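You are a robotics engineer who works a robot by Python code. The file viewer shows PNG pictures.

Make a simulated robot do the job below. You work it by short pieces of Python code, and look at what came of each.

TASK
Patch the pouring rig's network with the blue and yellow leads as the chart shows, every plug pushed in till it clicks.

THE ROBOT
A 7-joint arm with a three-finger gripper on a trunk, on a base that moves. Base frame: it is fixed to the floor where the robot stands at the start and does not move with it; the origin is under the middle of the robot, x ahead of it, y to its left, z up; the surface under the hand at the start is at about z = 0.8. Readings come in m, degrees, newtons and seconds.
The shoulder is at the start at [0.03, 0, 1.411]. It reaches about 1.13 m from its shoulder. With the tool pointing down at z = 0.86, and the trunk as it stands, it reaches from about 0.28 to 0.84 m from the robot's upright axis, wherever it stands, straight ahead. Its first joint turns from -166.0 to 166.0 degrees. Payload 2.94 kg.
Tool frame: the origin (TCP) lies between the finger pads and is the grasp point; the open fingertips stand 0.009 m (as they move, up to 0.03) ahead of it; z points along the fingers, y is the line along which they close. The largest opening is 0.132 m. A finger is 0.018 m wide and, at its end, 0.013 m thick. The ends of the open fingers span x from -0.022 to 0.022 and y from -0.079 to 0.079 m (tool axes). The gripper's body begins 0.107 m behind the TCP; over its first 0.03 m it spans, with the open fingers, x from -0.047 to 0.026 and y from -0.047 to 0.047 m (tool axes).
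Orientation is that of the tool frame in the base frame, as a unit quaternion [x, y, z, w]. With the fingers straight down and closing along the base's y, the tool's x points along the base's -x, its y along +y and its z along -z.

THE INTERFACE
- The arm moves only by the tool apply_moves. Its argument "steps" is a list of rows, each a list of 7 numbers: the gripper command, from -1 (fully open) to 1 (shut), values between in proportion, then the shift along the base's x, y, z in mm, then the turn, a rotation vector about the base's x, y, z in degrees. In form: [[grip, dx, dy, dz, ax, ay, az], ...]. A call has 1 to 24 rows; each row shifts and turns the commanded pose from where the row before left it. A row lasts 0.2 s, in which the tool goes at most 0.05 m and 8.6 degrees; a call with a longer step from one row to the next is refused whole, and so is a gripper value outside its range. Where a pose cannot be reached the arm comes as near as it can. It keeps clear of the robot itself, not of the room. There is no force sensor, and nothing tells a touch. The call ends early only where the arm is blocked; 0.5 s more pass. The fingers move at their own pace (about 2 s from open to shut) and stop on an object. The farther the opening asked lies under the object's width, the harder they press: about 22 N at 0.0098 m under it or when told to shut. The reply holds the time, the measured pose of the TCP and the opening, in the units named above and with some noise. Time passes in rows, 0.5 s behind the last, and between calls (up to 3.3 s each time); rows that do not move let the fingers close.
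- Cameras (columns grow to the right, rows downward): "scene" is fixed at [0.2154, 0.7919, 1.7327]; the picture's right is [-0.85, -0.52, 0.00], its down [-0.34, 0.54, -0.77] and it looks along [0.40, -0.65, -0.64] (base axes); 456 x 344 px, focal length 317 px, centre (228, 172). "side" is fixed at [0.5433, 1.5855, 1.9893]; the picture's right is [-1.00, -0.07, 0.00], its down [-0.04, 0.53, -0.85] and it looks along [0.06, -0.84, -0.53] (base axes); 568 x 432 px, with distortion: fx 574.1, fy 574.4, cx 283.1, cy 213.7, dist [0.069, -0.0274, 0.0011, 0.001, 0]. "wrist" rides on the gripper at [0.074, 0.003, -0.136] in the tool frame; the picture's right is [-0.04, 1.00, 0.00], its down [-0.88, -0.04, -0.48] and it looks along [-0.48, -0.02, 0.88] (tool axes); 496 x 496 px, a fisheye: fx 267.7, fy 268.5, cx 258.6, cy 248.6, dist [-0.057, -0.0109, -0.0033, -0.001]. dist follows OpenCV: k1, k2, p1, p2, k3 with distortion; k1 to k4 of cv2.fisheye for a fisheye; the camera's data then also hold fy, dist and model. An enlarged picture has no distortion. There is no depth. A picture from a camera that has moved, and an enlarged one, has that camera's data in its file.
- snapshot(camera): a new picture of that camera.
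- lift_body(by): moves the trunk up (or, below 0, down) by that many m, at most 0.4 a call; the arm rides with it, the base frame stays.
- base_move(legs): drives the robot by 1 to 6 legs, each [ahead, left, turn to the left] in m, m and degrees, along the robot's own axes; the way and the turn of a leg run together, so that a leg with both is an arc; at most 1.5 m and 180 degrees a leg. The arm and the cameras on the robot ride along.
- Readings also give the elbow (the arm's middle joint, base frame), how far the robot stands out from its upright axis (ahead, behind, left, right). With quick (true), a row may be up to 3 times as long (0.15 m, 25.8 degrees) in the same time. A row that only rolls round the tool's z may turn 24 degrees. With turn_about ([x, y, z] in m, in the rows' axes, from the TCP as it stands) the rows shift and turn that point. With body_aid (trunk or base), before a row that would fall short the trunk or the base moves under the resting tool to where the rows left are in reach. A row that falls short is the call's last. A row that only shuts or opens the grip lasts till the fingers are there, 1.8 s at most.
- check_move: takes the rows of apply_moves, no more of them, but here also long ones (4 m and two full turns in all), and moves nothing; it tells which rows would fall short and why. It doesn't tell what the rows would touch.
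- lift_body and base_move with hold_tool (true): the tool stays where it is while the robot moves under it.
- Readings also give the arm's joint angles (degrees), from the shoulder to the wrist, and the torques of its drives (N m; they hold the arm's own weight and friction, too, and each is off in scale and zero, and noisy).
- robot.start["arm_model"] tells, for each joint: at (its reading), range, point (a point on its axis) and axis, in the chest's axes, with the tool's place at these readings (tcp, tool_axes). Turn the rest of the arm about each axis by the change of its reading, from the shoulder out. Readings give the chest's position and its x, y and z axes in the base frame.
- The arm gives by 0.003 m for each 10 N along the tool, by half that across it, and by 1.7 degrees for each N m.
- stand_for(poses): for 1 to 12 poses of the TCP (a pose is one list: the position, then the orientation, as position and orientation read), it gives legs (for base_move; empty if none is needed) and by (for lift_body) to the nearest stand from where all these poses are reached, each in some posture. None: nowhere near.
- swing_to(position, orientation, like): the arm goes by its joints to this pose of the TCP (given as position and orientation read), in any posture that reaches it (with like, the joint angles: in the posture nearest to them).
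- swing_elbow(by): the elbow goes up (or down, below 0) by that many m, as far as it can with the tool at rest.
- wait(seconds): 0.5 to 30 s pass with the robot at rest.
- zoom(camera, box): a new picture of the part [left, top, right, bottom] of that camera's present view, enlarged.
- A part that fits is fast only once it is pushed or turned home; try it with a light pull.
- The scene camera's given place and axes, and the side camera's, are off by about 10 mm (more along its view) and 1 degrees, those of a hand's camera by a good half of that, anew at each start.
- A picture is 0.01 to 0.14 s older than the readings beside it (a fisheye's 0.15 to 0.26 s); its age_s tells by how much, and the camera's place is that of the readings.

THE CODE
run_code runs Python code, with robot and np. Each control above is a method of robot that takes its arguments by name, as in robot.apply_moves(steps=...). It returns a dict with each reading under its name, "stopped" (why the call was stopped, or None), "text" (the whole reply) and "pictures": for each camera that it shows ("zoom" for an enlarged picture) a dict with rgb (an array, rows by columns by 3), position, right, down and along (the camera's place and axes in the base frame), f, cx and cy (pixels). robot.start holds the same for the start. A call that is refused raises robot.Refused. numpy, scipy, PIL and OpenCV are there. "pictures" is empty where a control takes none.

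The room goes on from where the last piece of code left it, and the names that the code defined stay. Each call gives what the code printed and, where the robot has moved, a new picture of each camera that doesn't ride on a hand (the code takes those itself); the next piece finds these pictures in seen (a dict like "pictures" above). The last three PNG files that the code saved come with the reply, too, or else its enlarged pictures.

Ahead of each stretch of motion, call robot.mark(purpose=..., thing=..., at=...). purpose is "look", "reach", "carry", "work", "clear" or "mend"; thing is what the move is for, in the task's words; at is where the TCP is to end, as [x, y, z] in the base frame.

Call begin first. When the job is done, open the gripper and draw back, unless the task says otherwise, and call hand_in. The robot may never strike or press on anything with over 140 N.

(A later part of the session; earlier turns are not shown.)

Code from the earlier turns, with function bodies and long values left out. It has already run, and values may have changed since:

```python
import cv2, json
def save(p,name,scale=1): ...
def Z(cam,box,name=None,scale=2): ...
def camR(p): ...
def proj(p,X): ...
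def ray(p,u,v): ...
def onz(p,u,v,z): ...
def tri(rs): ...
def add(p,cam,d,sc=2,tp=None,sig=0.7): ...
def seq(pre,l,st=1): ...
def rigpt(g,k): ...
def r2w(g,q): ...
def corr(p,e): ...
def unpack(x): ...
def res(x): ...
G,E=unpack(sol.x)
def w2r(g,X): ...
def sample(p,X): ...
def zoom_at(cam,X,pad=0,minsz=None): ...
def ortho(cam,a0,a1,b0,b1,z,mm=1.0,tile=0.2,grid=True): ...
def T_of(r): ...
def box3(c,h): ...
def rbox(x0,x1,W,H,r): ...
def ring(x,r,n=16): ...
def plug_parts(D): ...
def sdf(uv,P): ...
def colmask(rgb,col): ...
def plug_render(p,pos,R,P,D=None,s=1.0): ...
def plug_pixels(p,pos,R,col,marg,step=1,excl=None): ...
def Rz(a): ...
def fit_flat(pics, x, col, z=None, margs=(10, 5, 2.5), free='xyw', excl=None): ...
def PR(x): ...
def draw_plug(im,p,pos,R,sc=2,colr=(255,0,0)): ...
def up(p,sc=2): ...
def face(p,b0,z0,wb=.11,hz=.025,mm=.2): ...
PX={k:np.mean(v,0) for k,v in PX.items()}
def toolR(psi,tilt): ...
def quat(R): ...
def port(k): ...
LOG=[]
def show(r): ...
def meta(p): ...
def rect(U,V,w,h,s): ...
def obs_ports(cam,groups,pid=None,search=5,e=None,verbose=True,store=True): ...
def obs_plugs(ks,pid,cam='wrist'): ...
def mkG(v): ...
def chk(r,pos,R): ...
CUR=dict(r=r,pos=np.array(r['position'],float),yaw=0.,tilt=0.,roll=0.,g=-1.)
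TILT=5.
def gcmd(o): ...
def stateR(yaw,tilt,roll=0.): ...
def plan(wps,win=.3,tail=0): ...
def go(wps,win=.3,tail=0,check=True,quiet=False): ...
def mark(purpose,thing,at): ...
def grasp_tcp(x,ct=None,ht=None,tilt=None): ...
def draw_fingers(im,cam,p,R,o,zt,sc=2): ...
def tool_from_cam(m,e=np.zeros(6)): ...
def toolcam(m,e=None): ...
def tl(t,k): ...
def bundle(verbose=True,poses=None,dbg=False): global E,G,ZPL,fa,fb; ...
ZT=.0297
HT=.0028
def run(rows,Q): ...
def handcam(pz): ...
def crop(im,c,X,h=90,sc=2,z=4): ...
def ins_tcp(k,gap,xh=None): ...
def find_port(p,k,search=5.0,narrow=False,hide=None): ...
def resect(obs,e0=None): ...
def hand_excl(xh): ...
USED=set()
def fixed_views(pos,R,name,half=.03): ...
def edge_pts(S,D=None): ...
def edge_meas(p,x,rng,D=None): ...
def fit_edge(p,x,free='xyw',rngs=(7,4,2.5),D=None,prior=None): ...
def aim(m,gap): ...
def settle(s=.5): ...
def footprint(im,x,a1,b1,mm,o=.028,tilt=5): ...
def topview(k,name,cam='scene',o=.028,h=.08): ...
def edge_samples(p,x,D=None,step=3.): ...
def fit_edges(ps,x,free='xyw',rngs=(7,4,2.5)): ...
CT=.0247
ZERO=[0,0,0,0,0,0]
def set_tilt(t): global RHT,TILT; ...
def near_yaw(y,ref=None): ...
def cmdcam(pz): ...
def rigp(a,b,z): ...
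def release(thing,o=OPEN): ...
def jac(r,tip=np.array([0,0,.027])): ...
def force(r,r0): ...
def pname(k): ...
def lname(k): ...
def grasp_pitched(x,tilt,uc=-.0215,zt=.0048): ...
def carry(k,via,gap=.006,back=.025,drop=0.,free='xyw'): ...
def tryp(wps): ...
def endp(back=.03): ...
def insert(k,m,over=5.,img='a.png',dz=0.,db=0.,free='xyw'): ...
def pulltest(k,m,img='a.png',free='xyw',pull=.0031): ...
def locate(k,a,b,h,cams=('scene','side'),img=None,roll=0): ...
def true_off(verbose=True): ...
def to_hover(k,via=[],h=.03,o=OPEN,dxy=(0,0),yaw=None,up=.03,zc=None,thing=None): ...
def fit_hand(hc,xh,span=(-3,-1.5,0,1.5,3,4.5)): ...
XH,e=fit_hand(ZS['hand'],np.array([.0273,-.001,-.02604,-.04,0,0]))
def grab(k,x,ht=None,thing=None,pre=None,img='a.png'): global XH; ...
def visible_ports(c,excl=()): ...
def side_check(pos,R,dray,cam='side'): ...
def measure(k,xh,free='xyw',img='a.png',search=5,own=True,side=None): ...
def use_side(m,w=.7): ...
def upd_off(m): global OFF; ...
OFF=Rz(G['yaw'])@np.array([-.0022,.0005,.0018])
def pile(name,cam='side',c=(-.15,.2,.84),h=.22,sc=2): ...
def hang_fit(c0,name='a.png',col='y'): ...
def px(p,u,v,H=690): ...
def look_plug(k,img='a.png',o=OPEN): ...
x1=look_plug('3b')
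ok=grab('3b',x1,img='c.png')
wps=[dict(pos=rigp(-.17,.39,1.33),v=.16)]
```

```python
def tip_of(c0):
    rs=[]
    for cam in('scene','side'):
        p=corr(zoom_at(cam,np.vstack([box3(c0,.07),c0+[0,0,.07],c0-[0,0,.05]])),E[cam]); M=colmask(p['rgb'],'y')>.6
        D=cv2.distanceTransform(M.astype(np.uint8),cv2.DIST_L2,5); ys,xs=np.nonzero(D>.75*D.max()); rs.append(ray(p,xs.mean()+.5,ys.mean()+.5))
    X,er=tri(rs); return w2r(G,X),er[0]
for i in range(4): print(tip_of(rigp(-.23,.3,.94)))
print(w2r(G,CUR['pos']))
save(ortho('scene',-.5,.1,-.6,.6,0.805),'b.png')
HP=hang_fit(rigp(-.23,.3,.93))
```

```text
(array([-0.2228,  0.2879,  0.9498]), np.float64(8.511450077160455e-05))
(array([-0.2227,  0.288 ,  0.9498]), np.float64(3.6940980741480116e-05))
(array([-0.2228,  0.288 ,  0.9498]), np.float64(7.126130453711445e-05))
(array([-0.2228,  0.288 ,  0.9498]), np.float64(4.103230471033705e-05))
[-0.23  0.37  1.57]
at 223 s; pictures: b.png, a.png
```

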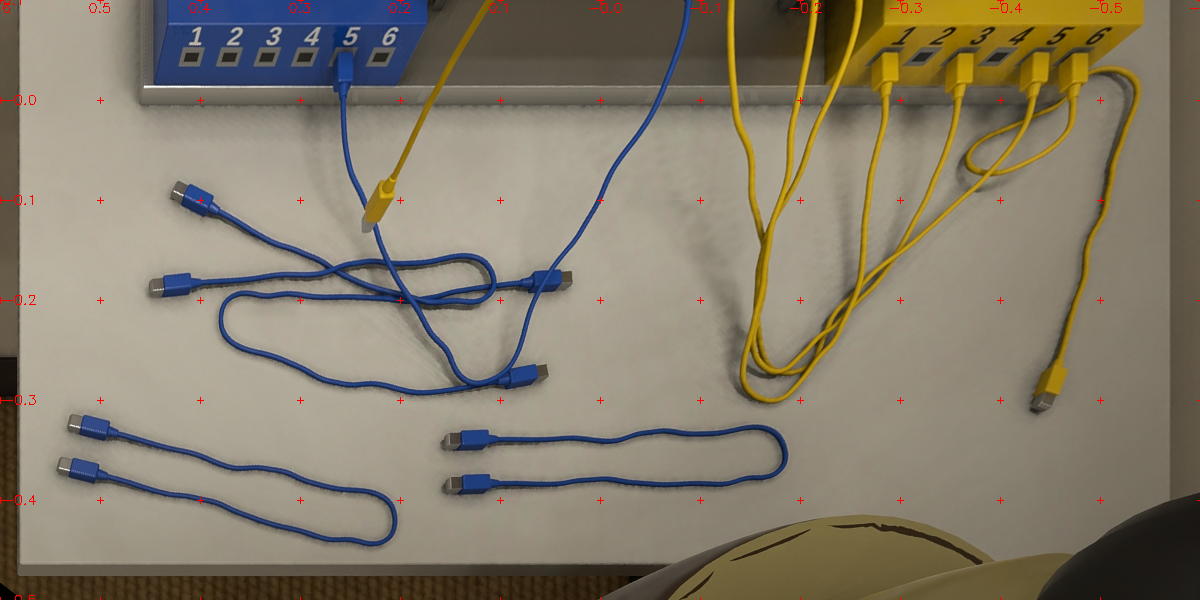

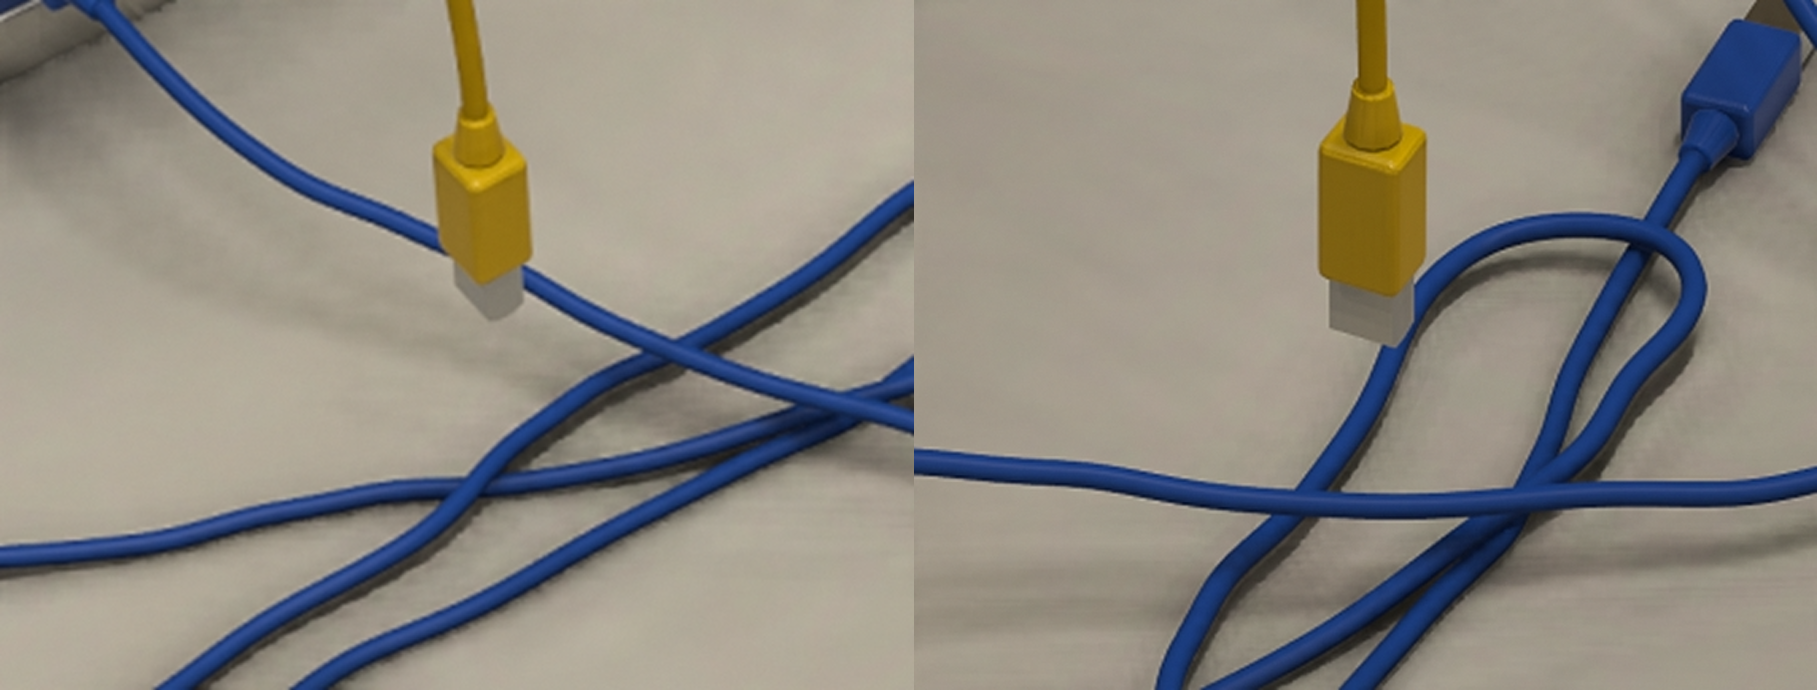

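```python
go([dict(pos=rigp(-.27,.13,1.525),v=.2),dict(pos=rigp(-.277,.015,1.464),v=.2)],win=1.4); settle(.5)
print(tip_of(rigp(-.27,-.06,.84)))
HP=hang_fit(rigp(-.27,-.06,.83))
```

```text
[17 rows] t=227.4 rig=[-0.2811  0.0152  1.465 ] meas-cmd(a,b,z)=[-4.1  0.2  1. ] rot=[-0.11 -0.14  0.01] open=0.015 j=[24.6, -13.3, 18.0, 87.3, 4.9, 88.1, -93.1] tq=[-0.86, -11.99, -25.55, -17.09, 0.32, 0.41, -0.01]
(array([-0.2606,  0.0234,  0.8485]), np.float64(0.00022000956453081317))
at 228 s; pictures: scene, side, a.png
```

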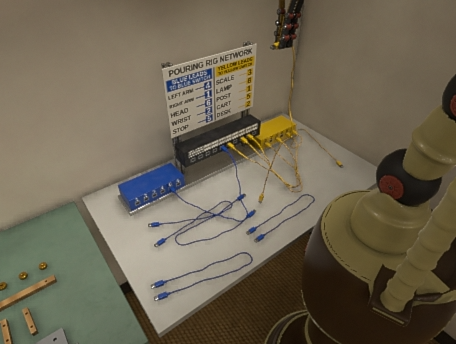

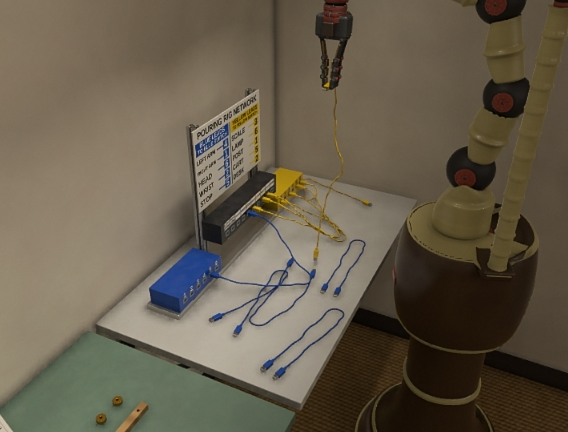

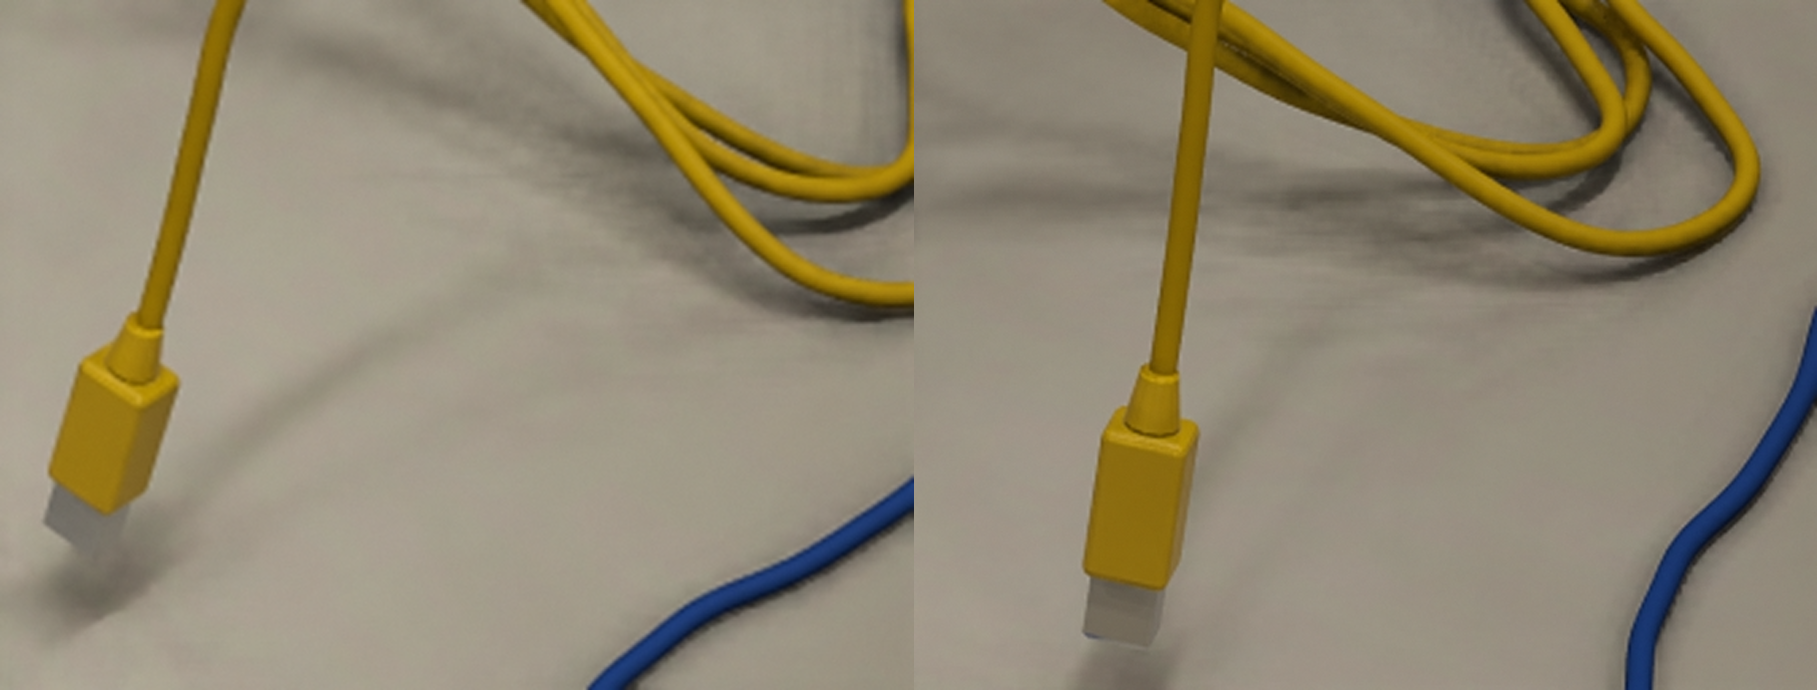

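```python
def tip_of(c0,h=.07):
    rs=[]
    for cam in('scene','side'):
        p=corr(zoom_at(cam,np.vstack([box3(c0,h),c0+[0,0,.05],c0-[0,0,.05]])),E[cam]); M=colmask(p['rgb'],'y')>.6
        D=cv2.distanceTransform(M.astype(np.uint8),cv2.DIST_L2,5); ys,xs=np.nonzero(D>.85*D.max()); rs.append(ray(p,xs.mean()+.5,ys.mean()+.5))
    X,er=tri(rs); return w2r(G,X),round(er[0],4)
print(tip_of(rigp(-.27,-.04,.84),.11))
for i in range(3):
    r=settle(.5); print(r['clock'],tip_of(rigp(-.27,-.04,.84),.11))
pile('a.png','side',c=(-.25,-.04,.84),h=.12)
```

```text
(array([-0.2691, -0.036 ,  0.8425]), np.float64(0.0006))
232.0 (array([-0.2694, -0.0405,  0.8418]), np.float64(0.0005))
232.6 (array([-0.2697, -0.0431,  0.8419]), np.float64(0.0005))
233.1 (array([-0.2702, -0.0444,  0.8422]), np.float64(0.0006))
at 233 s; pictures: scene, side, a.png
```

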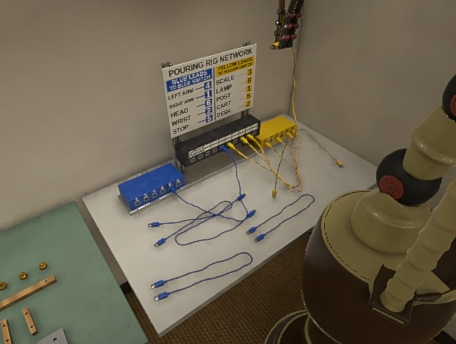

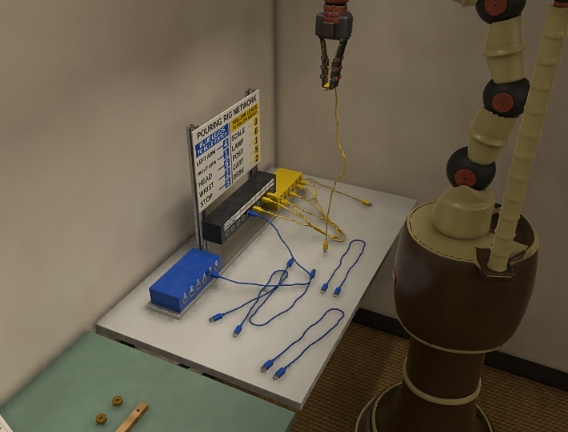

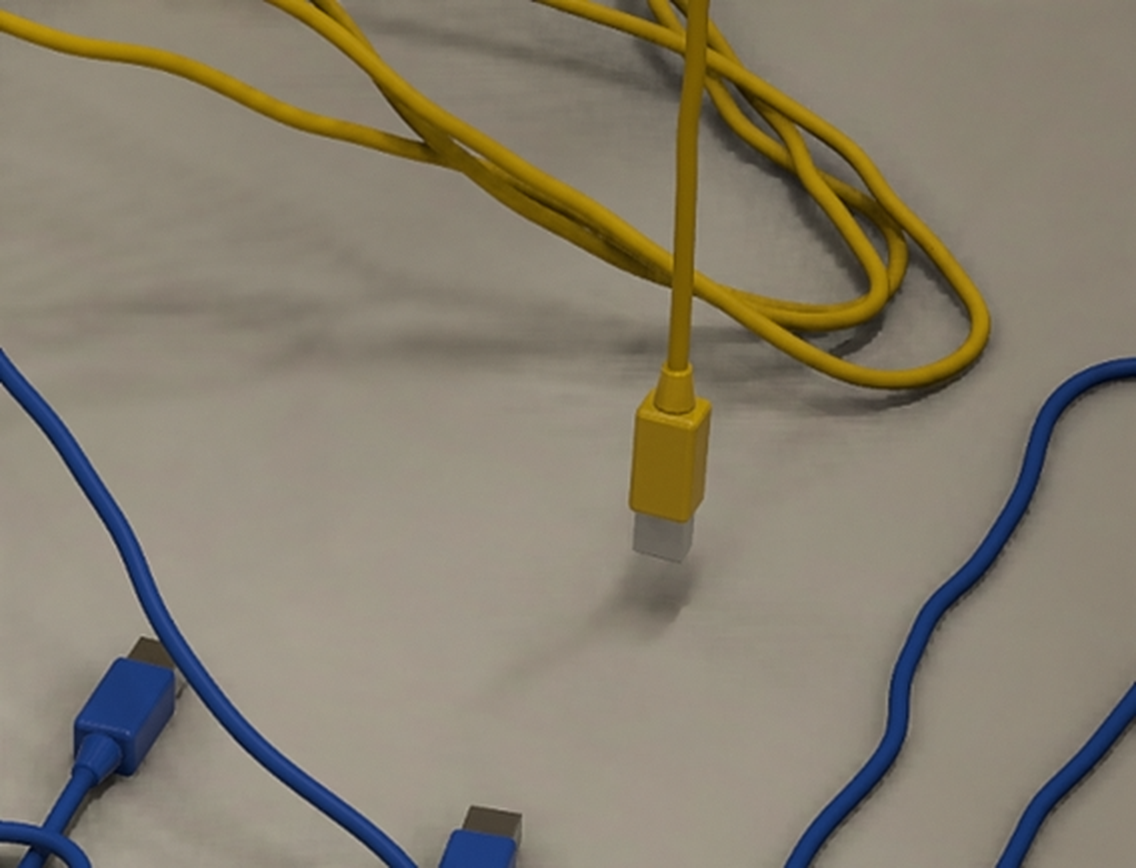

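```python
Y=G['yaw']; t,_=ins_tcp('P10',.006)
via=[dict(pos=rigp(-.277,.022,1.438),v=.06),dict(pos=rigp(-.28,.10,1.39),v=.13),dict(pos=rigp(-.25,.20,1.22),v=.2),
     dict(pos=rigp(-.18,.13,1.09),yaw=Y+np.radians(65),v=.2),dict(pos=rigp(-.14,-.06,1.02),yaw=Y+np.radians(20),v=.2),dict(pos=rigp(-.115,-.157,.99),yaw='end',v=.2)]
m=carry('P10',via)
save(ortho('scene',-.5,.1,-.6,.6,0.805),'c.png')
```

```text
[29 rows] t=240.8 rig=[-0.0473 -0.1627  0.9621] meas-cmd(a,b,z)=[-4.4 -0.8  0.4] rot=[-0.05  0.21  0.26] open=0.015 j=[37.1, 32.7, 34.5, 69.6, 2.1, 38.4, -17.6] tq=[-0.37, -30.09, -33.19, -12.86, -0.03, 0.14, 0.02]
P10: ports ['P7', 'Y2', 'Y4', 'P10'] res 0.9 own [-0.29  0.03] q0.54 | in hand [ 27.59  -0.39 -25.74] [-0.6  0.   0. ] e0.55
  nose-port(a,b,z) [-5.99 -0.38 -0.85] ypr [ 0.07  0.37 -0.07] true-cmd [-3.3 -0.5  1.8]
  side view: along the ray 0.0 mm (contrast 1.15) -> [ 0.  0. -0.]
at 241 s; pictures: scene, side, b.png, a.png, c.png
```

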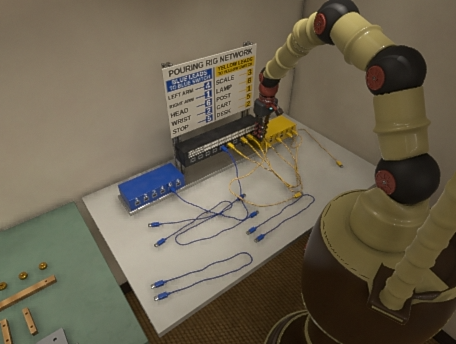

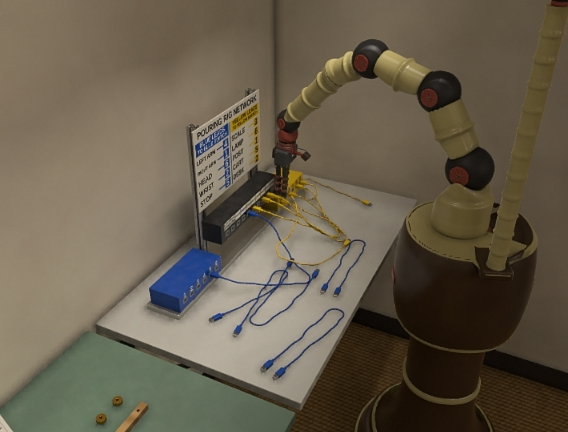

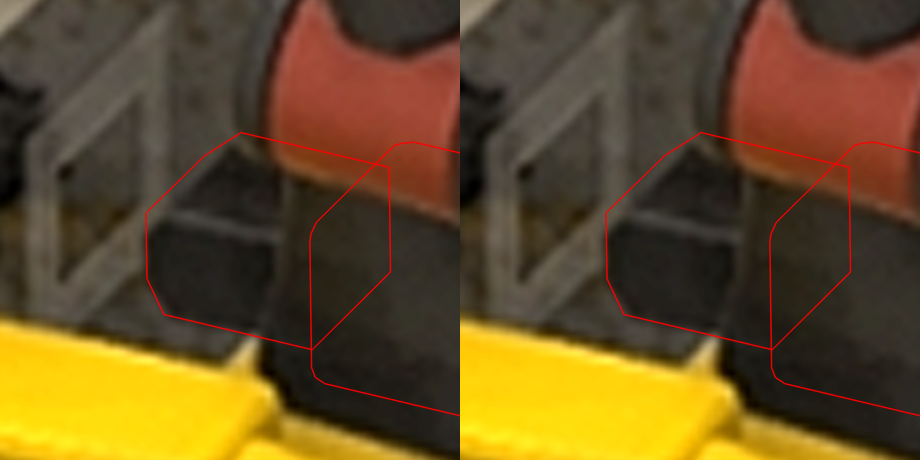

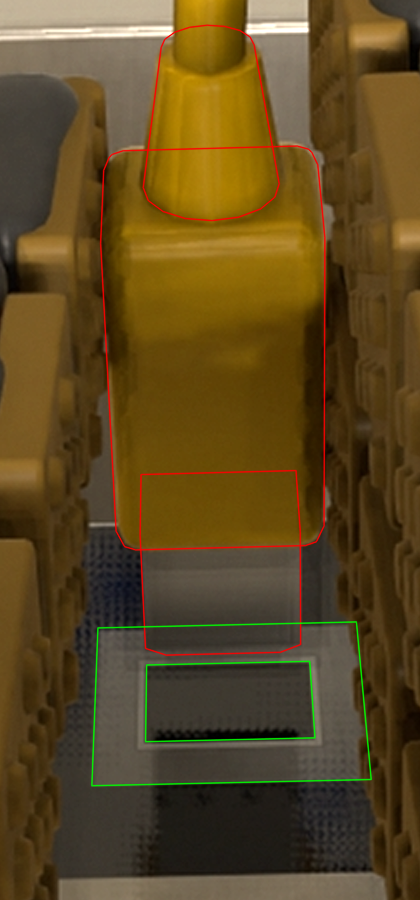

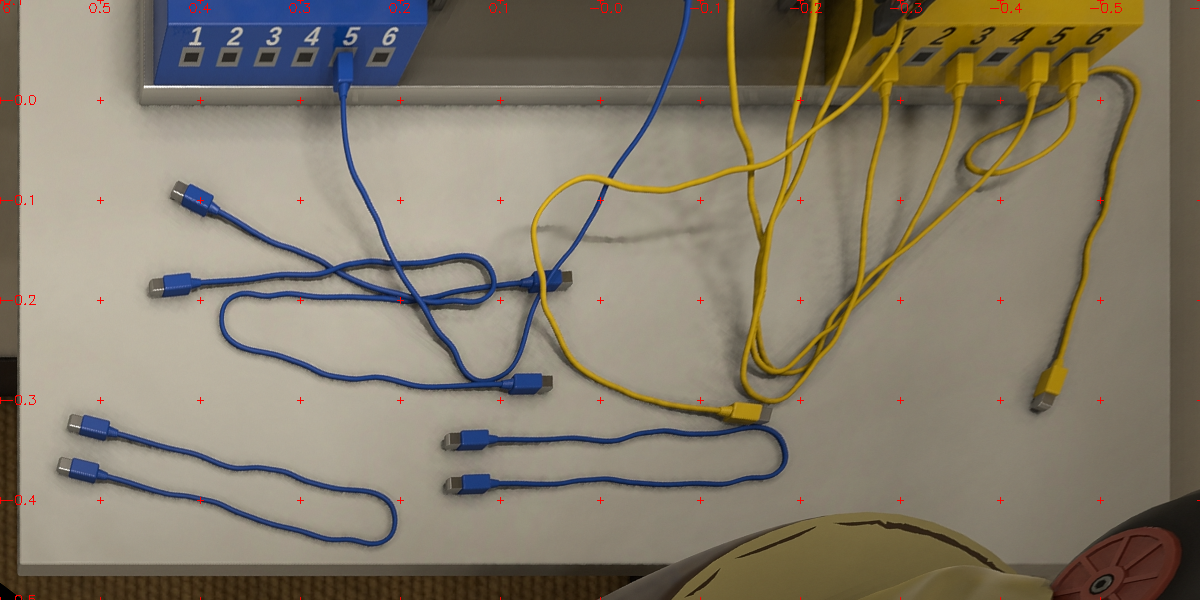

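```python
use_side(m,.7); m2=insert('P10',m); upd_off(m); print(USED)
im=locate('3a',-.314,-.158,-92,img='b.png')
topview('3a','c.png')
```

```text
entering [2.8 0.6 1. ]
home [11.6  0.2 -0.9]
P10: ports ['P7', 'Y2', 'Y4'] res 0.4 own [0. 0.] q9.00 | in hand [ 27.76  -0.6  -25.74] [-1.3  0.   0. ] e0.48
  nose-port(a,b,z) [12.17 -0.02  0.37] ypr [-0.51  0.02 -0.1 ] true-cmd [ 0.  -0.3  1.9]
pull [-9.3  0.5  5.5] held back 3.34 mm, depth by hand 12.00 HOLDS
{'B5', 'P9', 'P6', 'P5', 'P10', 'Y5', 'Y1', 'Y3', 'P8', 'Y6'}
3a [-0.3149 -0.1561  0.805 ] hd -96.7 col 0.25 edge 0.69 | free dz 0.8 p 0.8 r 8.4 e 0.88
at 245 s; pictures: scene, side, a.png, b.png, c.png
```

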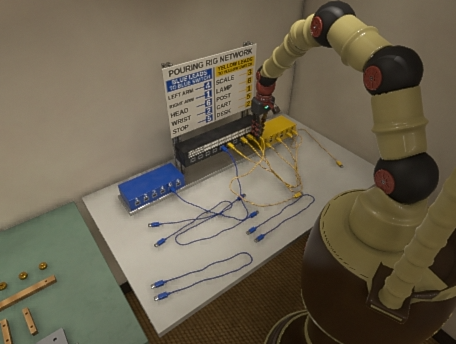

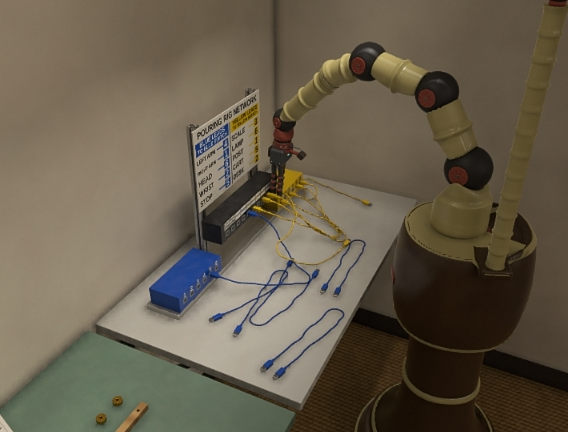

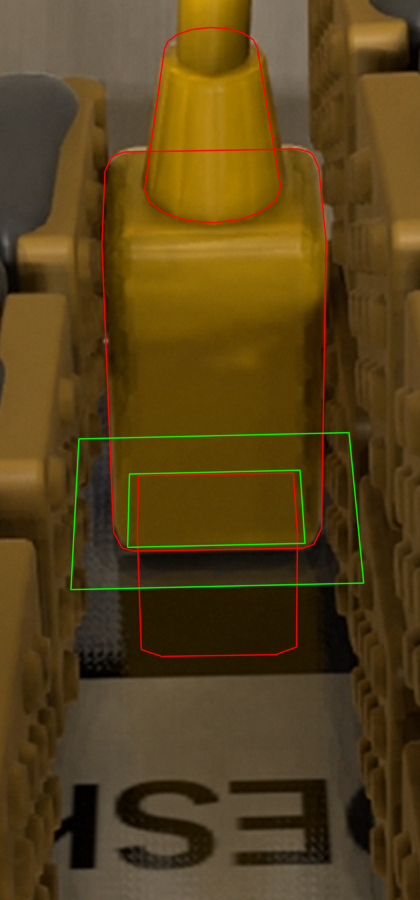

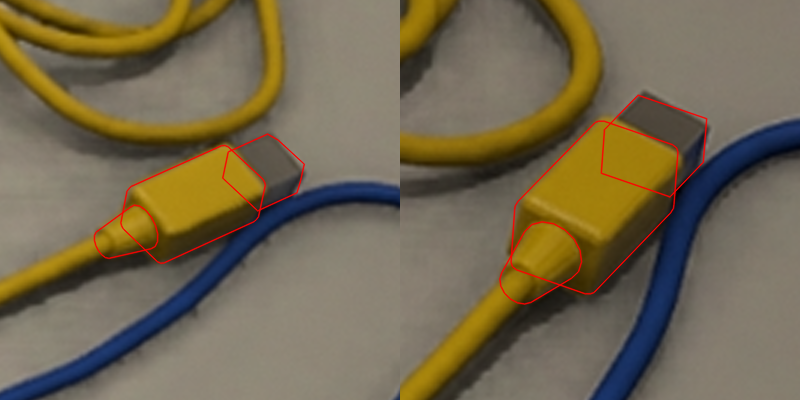

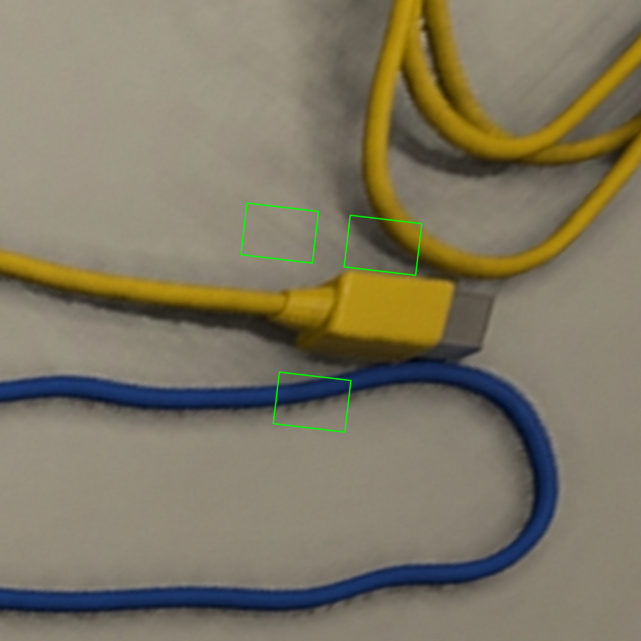

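```python
release('yellow lead',.024)
to_hover('3a',via=[dict(pos=rigp(-.15,-.155,1.0),yaw=G['yaw']-np.radians(25))],zc=.91,up=.035,o=.024,dxy=(-.02,.004),h=.03)
x1=look_plug('3a',o=.024)
```

```text
released 0.0239 246.2 [-0.12, -30.86, -33.97, -13.01, 0.11, 0.03, -0.07]
[18 rows] t=250.3 rig=[-0.3066 -0.1087  0.8595] meas-cmd(a,b,z)=[-4.6  0.6  0.5] rot=[-0.1  -0.01  0.25] open=0.0239 j=[35.4, 9.9, 63.0, 92.1, -19.7, 15.1, 101.8] tq=[-0.75, -19.13, -26.67, -6.13, 0.0, 0.21, -0.15]
3a shift in plug axes [ 2.87 -0.37  0.  ] dyaw -0.73 e 0.47 mono dz 0.48
at 251 s; pictures: scene, side, a.png
```

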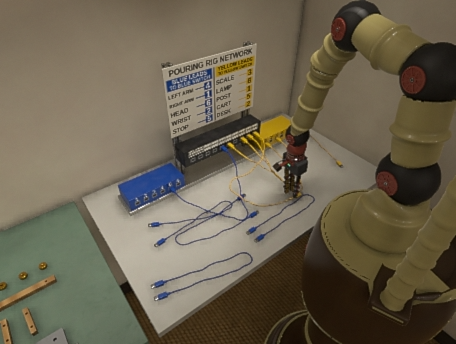

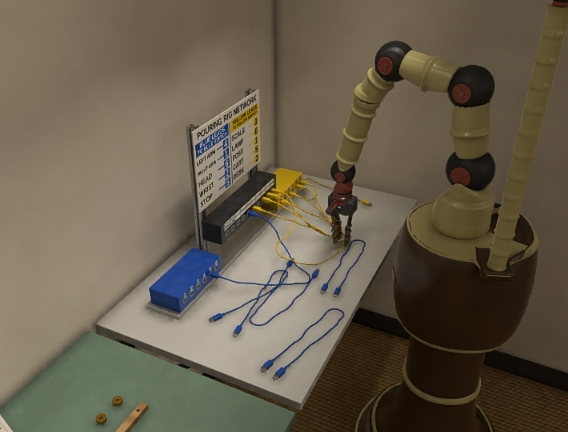

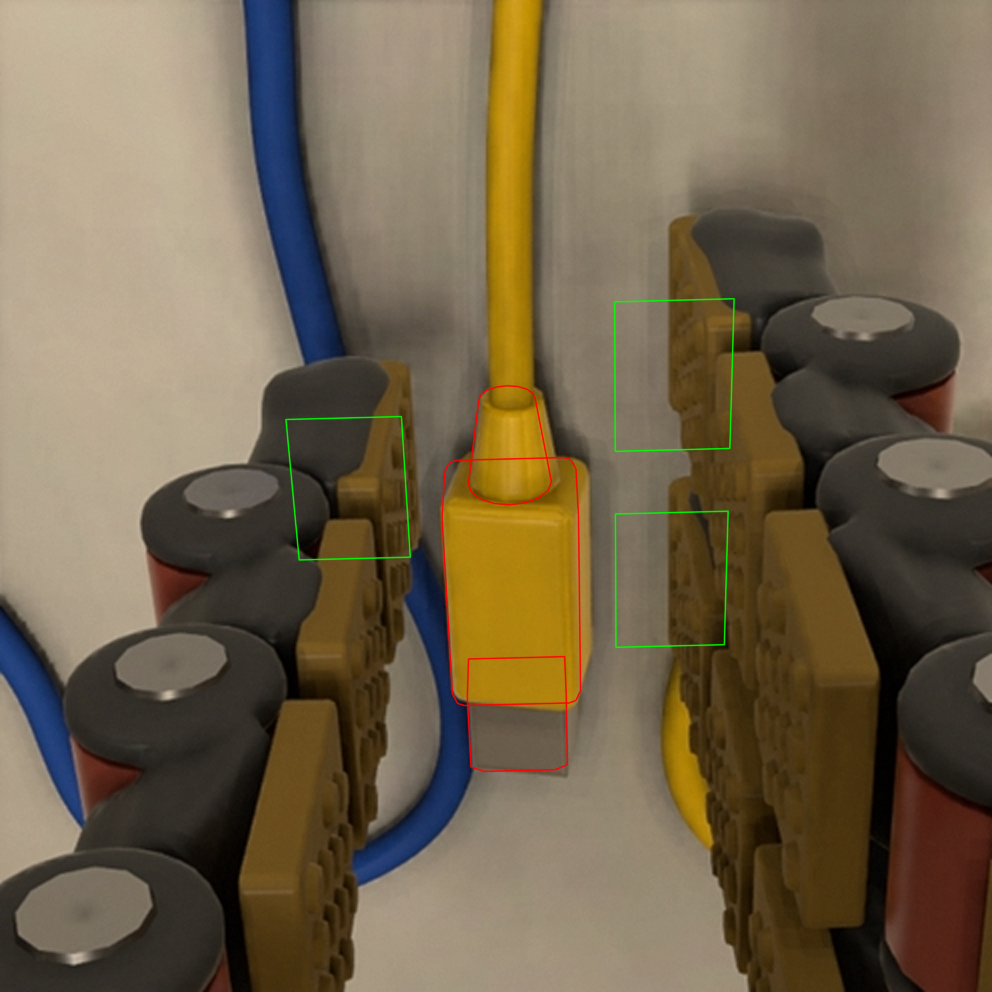

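```python
x1[:3]+=Rz(x1[3])@[0,.0005,0]
ok=grab('3a',x1,pre=[((-33,7.,14),.08),((-33,7.,0),.04),((-31,-2,0),.04),((-10,-1,0),.05),((0,0,0),.04)],img='c.png'); print(ok,XH,CUR['r']['opening'],HT,CT)
fixed_views(x1[:3],None,'b.png')
```

```text
[10 rows] t=253.8 rig=[-0.3133 -0.1319  0.8313] meas-cmd=[-5.1 -0.3  2.3] open=0.0066 tq=[-0.5, -19.69, -26.44, -6.72, 0.15, 0.34, -0.08] stop=None
start [ 27.29  -0.3  -26.04] fit [ 32.29  -0.48 -26.04] -0.62 0.27 | mono [ 32.04  -0.44 -25.95] 0.28 | +pitch [ 31.82  -0.44 -25.82] 0.9
False [ 0.0322 -0.0005 -0.026  -0.0096  0.      0.    ] 0.0066 0.0028 0.0247
at 254 s; pictures: scene, side, c.png, b.png
```

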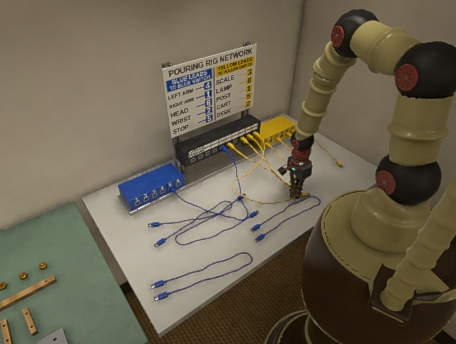

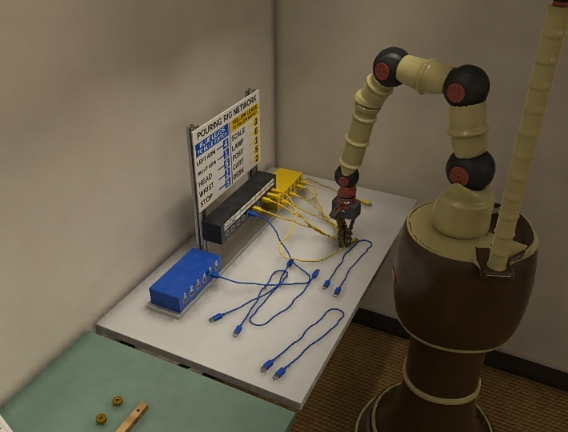

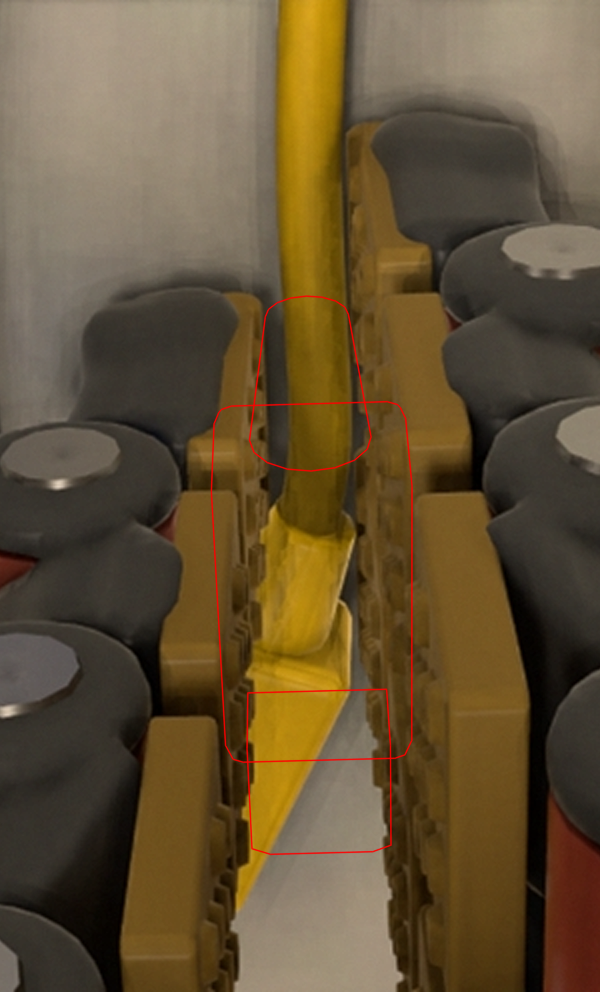

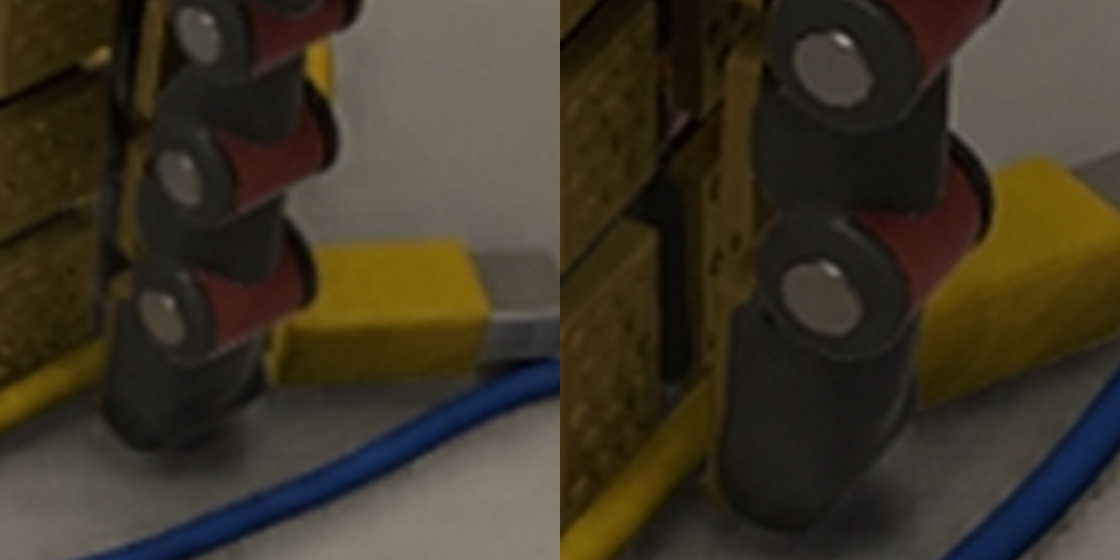

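```python
pile('a.png','side',c=(-.3,-.13,.82),h=.1); pile('b.png','scene',c=(-.3,-.13,.82),h=.1)
save(robot.zoom(camera='wrist',box=[160,130,360,330])['pictures']['zoom'],'c.png',2)
```

```text
at 254 s; pictures: a.png, b.png, c.png
```

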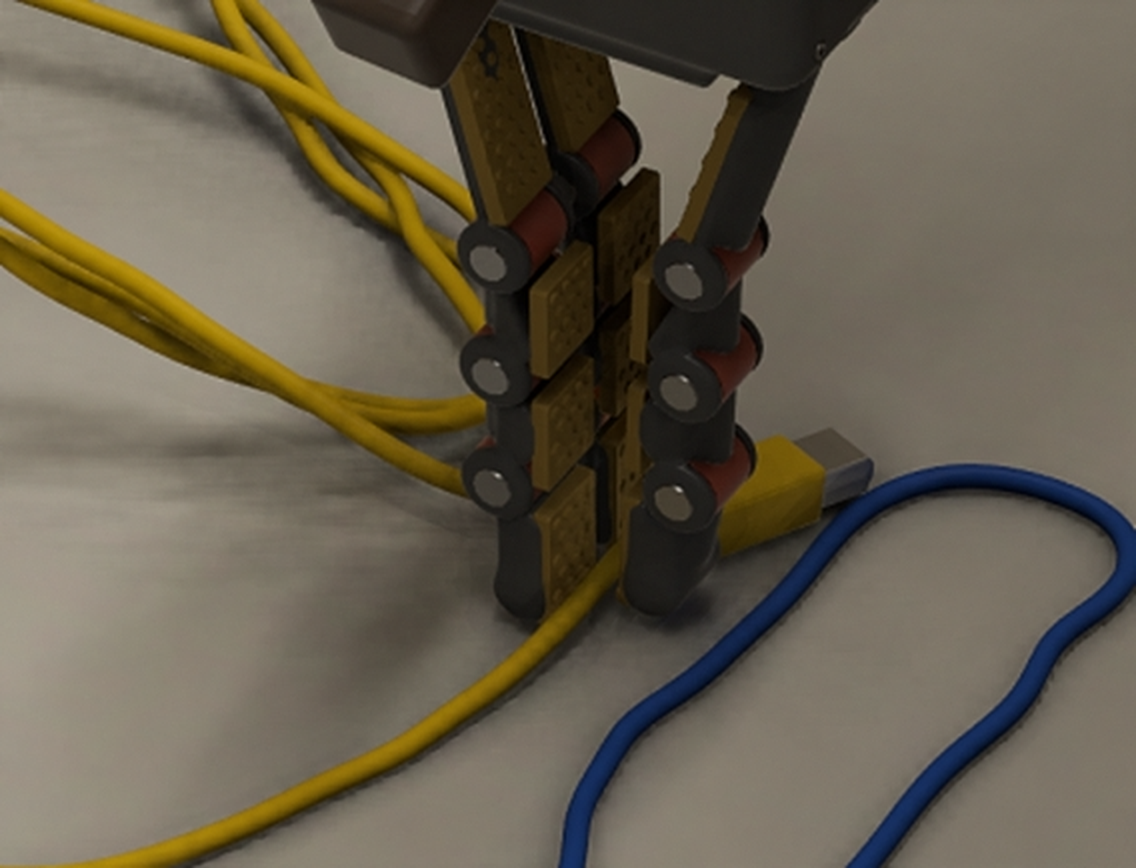

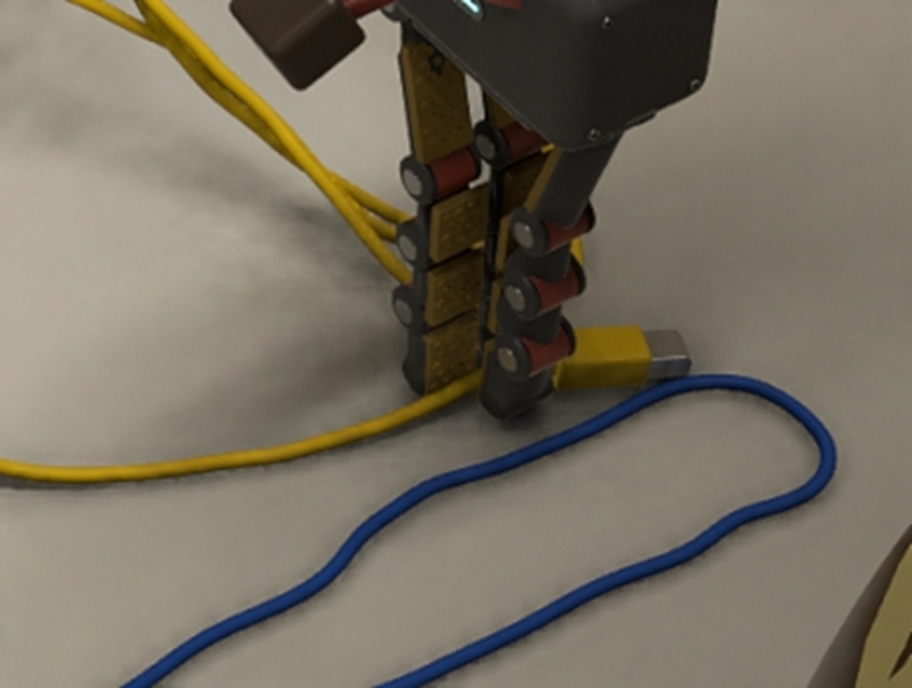

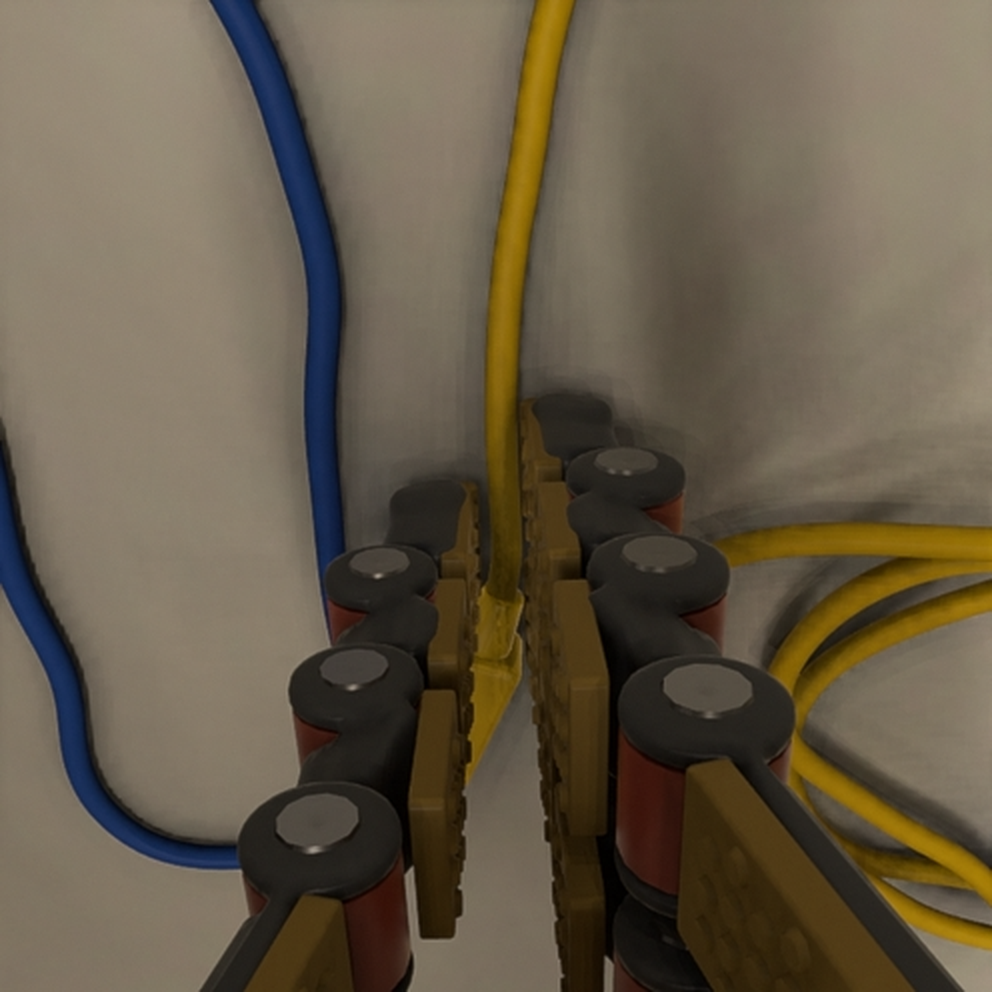

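```python
mark('mend','yellow lead: grip its plug anew',CUR['pos']+OFF); g=gcmd(.031)
r=robot.apply_moves(steps=[[g]+ZERO]); CUR.update(r=r,g=g); LOG.append(r); print(r['opening'])
pile('b.png','scene',c=(-.32,-.17,.82),h=.07)
save(robot.zoom(camera='wrist',box=[190,170,330,310])['pictures']['zoom'],'a.png',2)
```

```text
0.0309
at 255 s; pictures: scene, side, b.png, a.png
```

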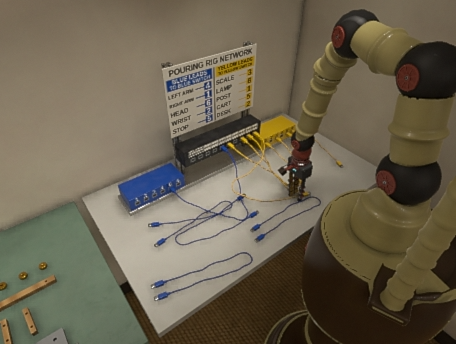

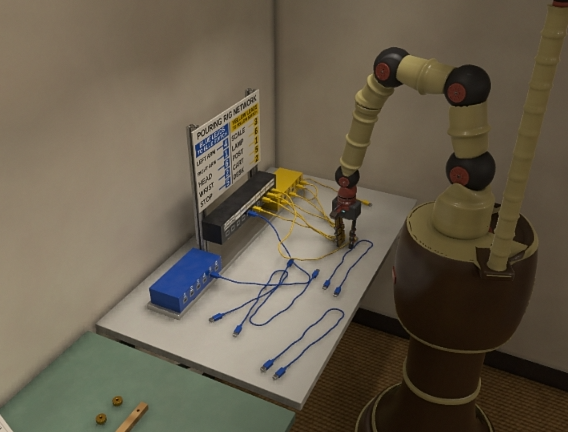

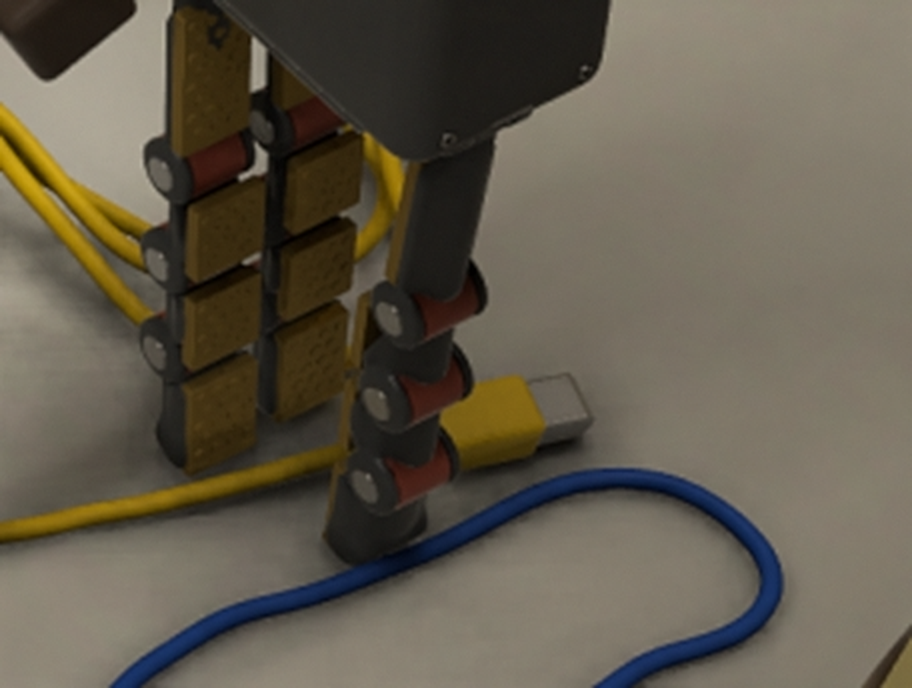

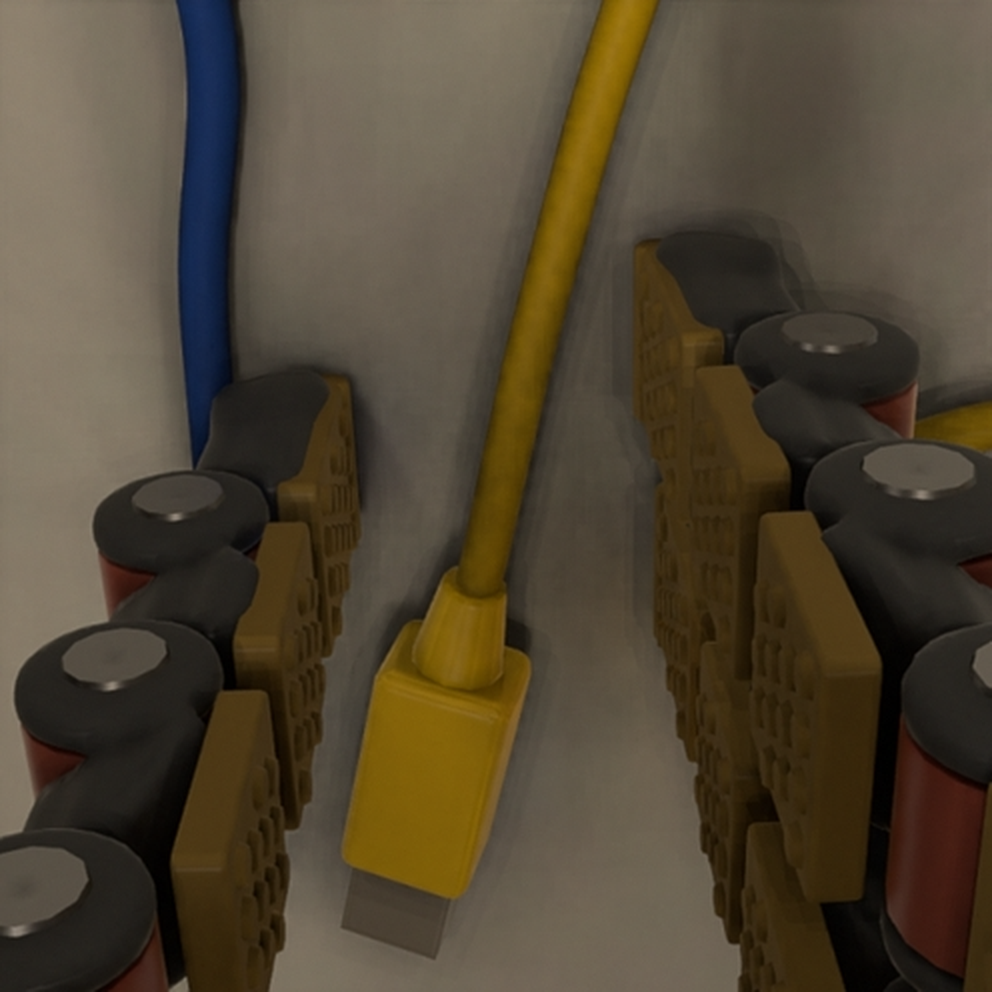

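```python
xo=PX['3a'].copy(); x=xo.copy(); x[:3]+=Rz(xo[3])@[.024,-.0085,0.0008]; x[3]-=np.radians(13); x[5]=np.radians(13)
c=x[:3]+Rz(x[3])@[-.015,0,0]; pz=cmdcam(zoom_at('wrist',box3(c,.04),minsz=90)); best=None
for dy in(0,-.002,.002):
    for dx in(0,-.003,.003,.006):
        xs=x.copy(); xs[:3]+=Rz(x[3])@[dx,dy,0]; xx,e=fit_edges([pz],xs,'xywr',rngs=(10,6,4,2.5))
        if best is None or e>best[1]: best=(xx,e)
x1,e=best; print((Rz(xo[3]).T@(x1-xo)[:3]*1e3).round(1),np.degrees(x1[3:]-xo[3:]),e)
im=draw_plug(np.clip(up(pz)*1.6,0,255).astype(np.uint8),pz,*PR(x1)); xf=x1.copy(); xf[2]=ZPL; xf[5]=0
save(draw_fingers(im,pz,grasp_tcp(xf),stateR(xf[3],TILT),.031,ZT),'a.png')
print(Rz(xf[3]).T@(CUR['pos']+OFF-grasp_tcp(xf))*1e3)
```

```text
[ 25.3 -12.4   0.8] [-13.4971   0.      13.9922] 0.6490046841814002
[-26.7492  -0.2557   0.    ]
at 255 s; pictures: a.png
```

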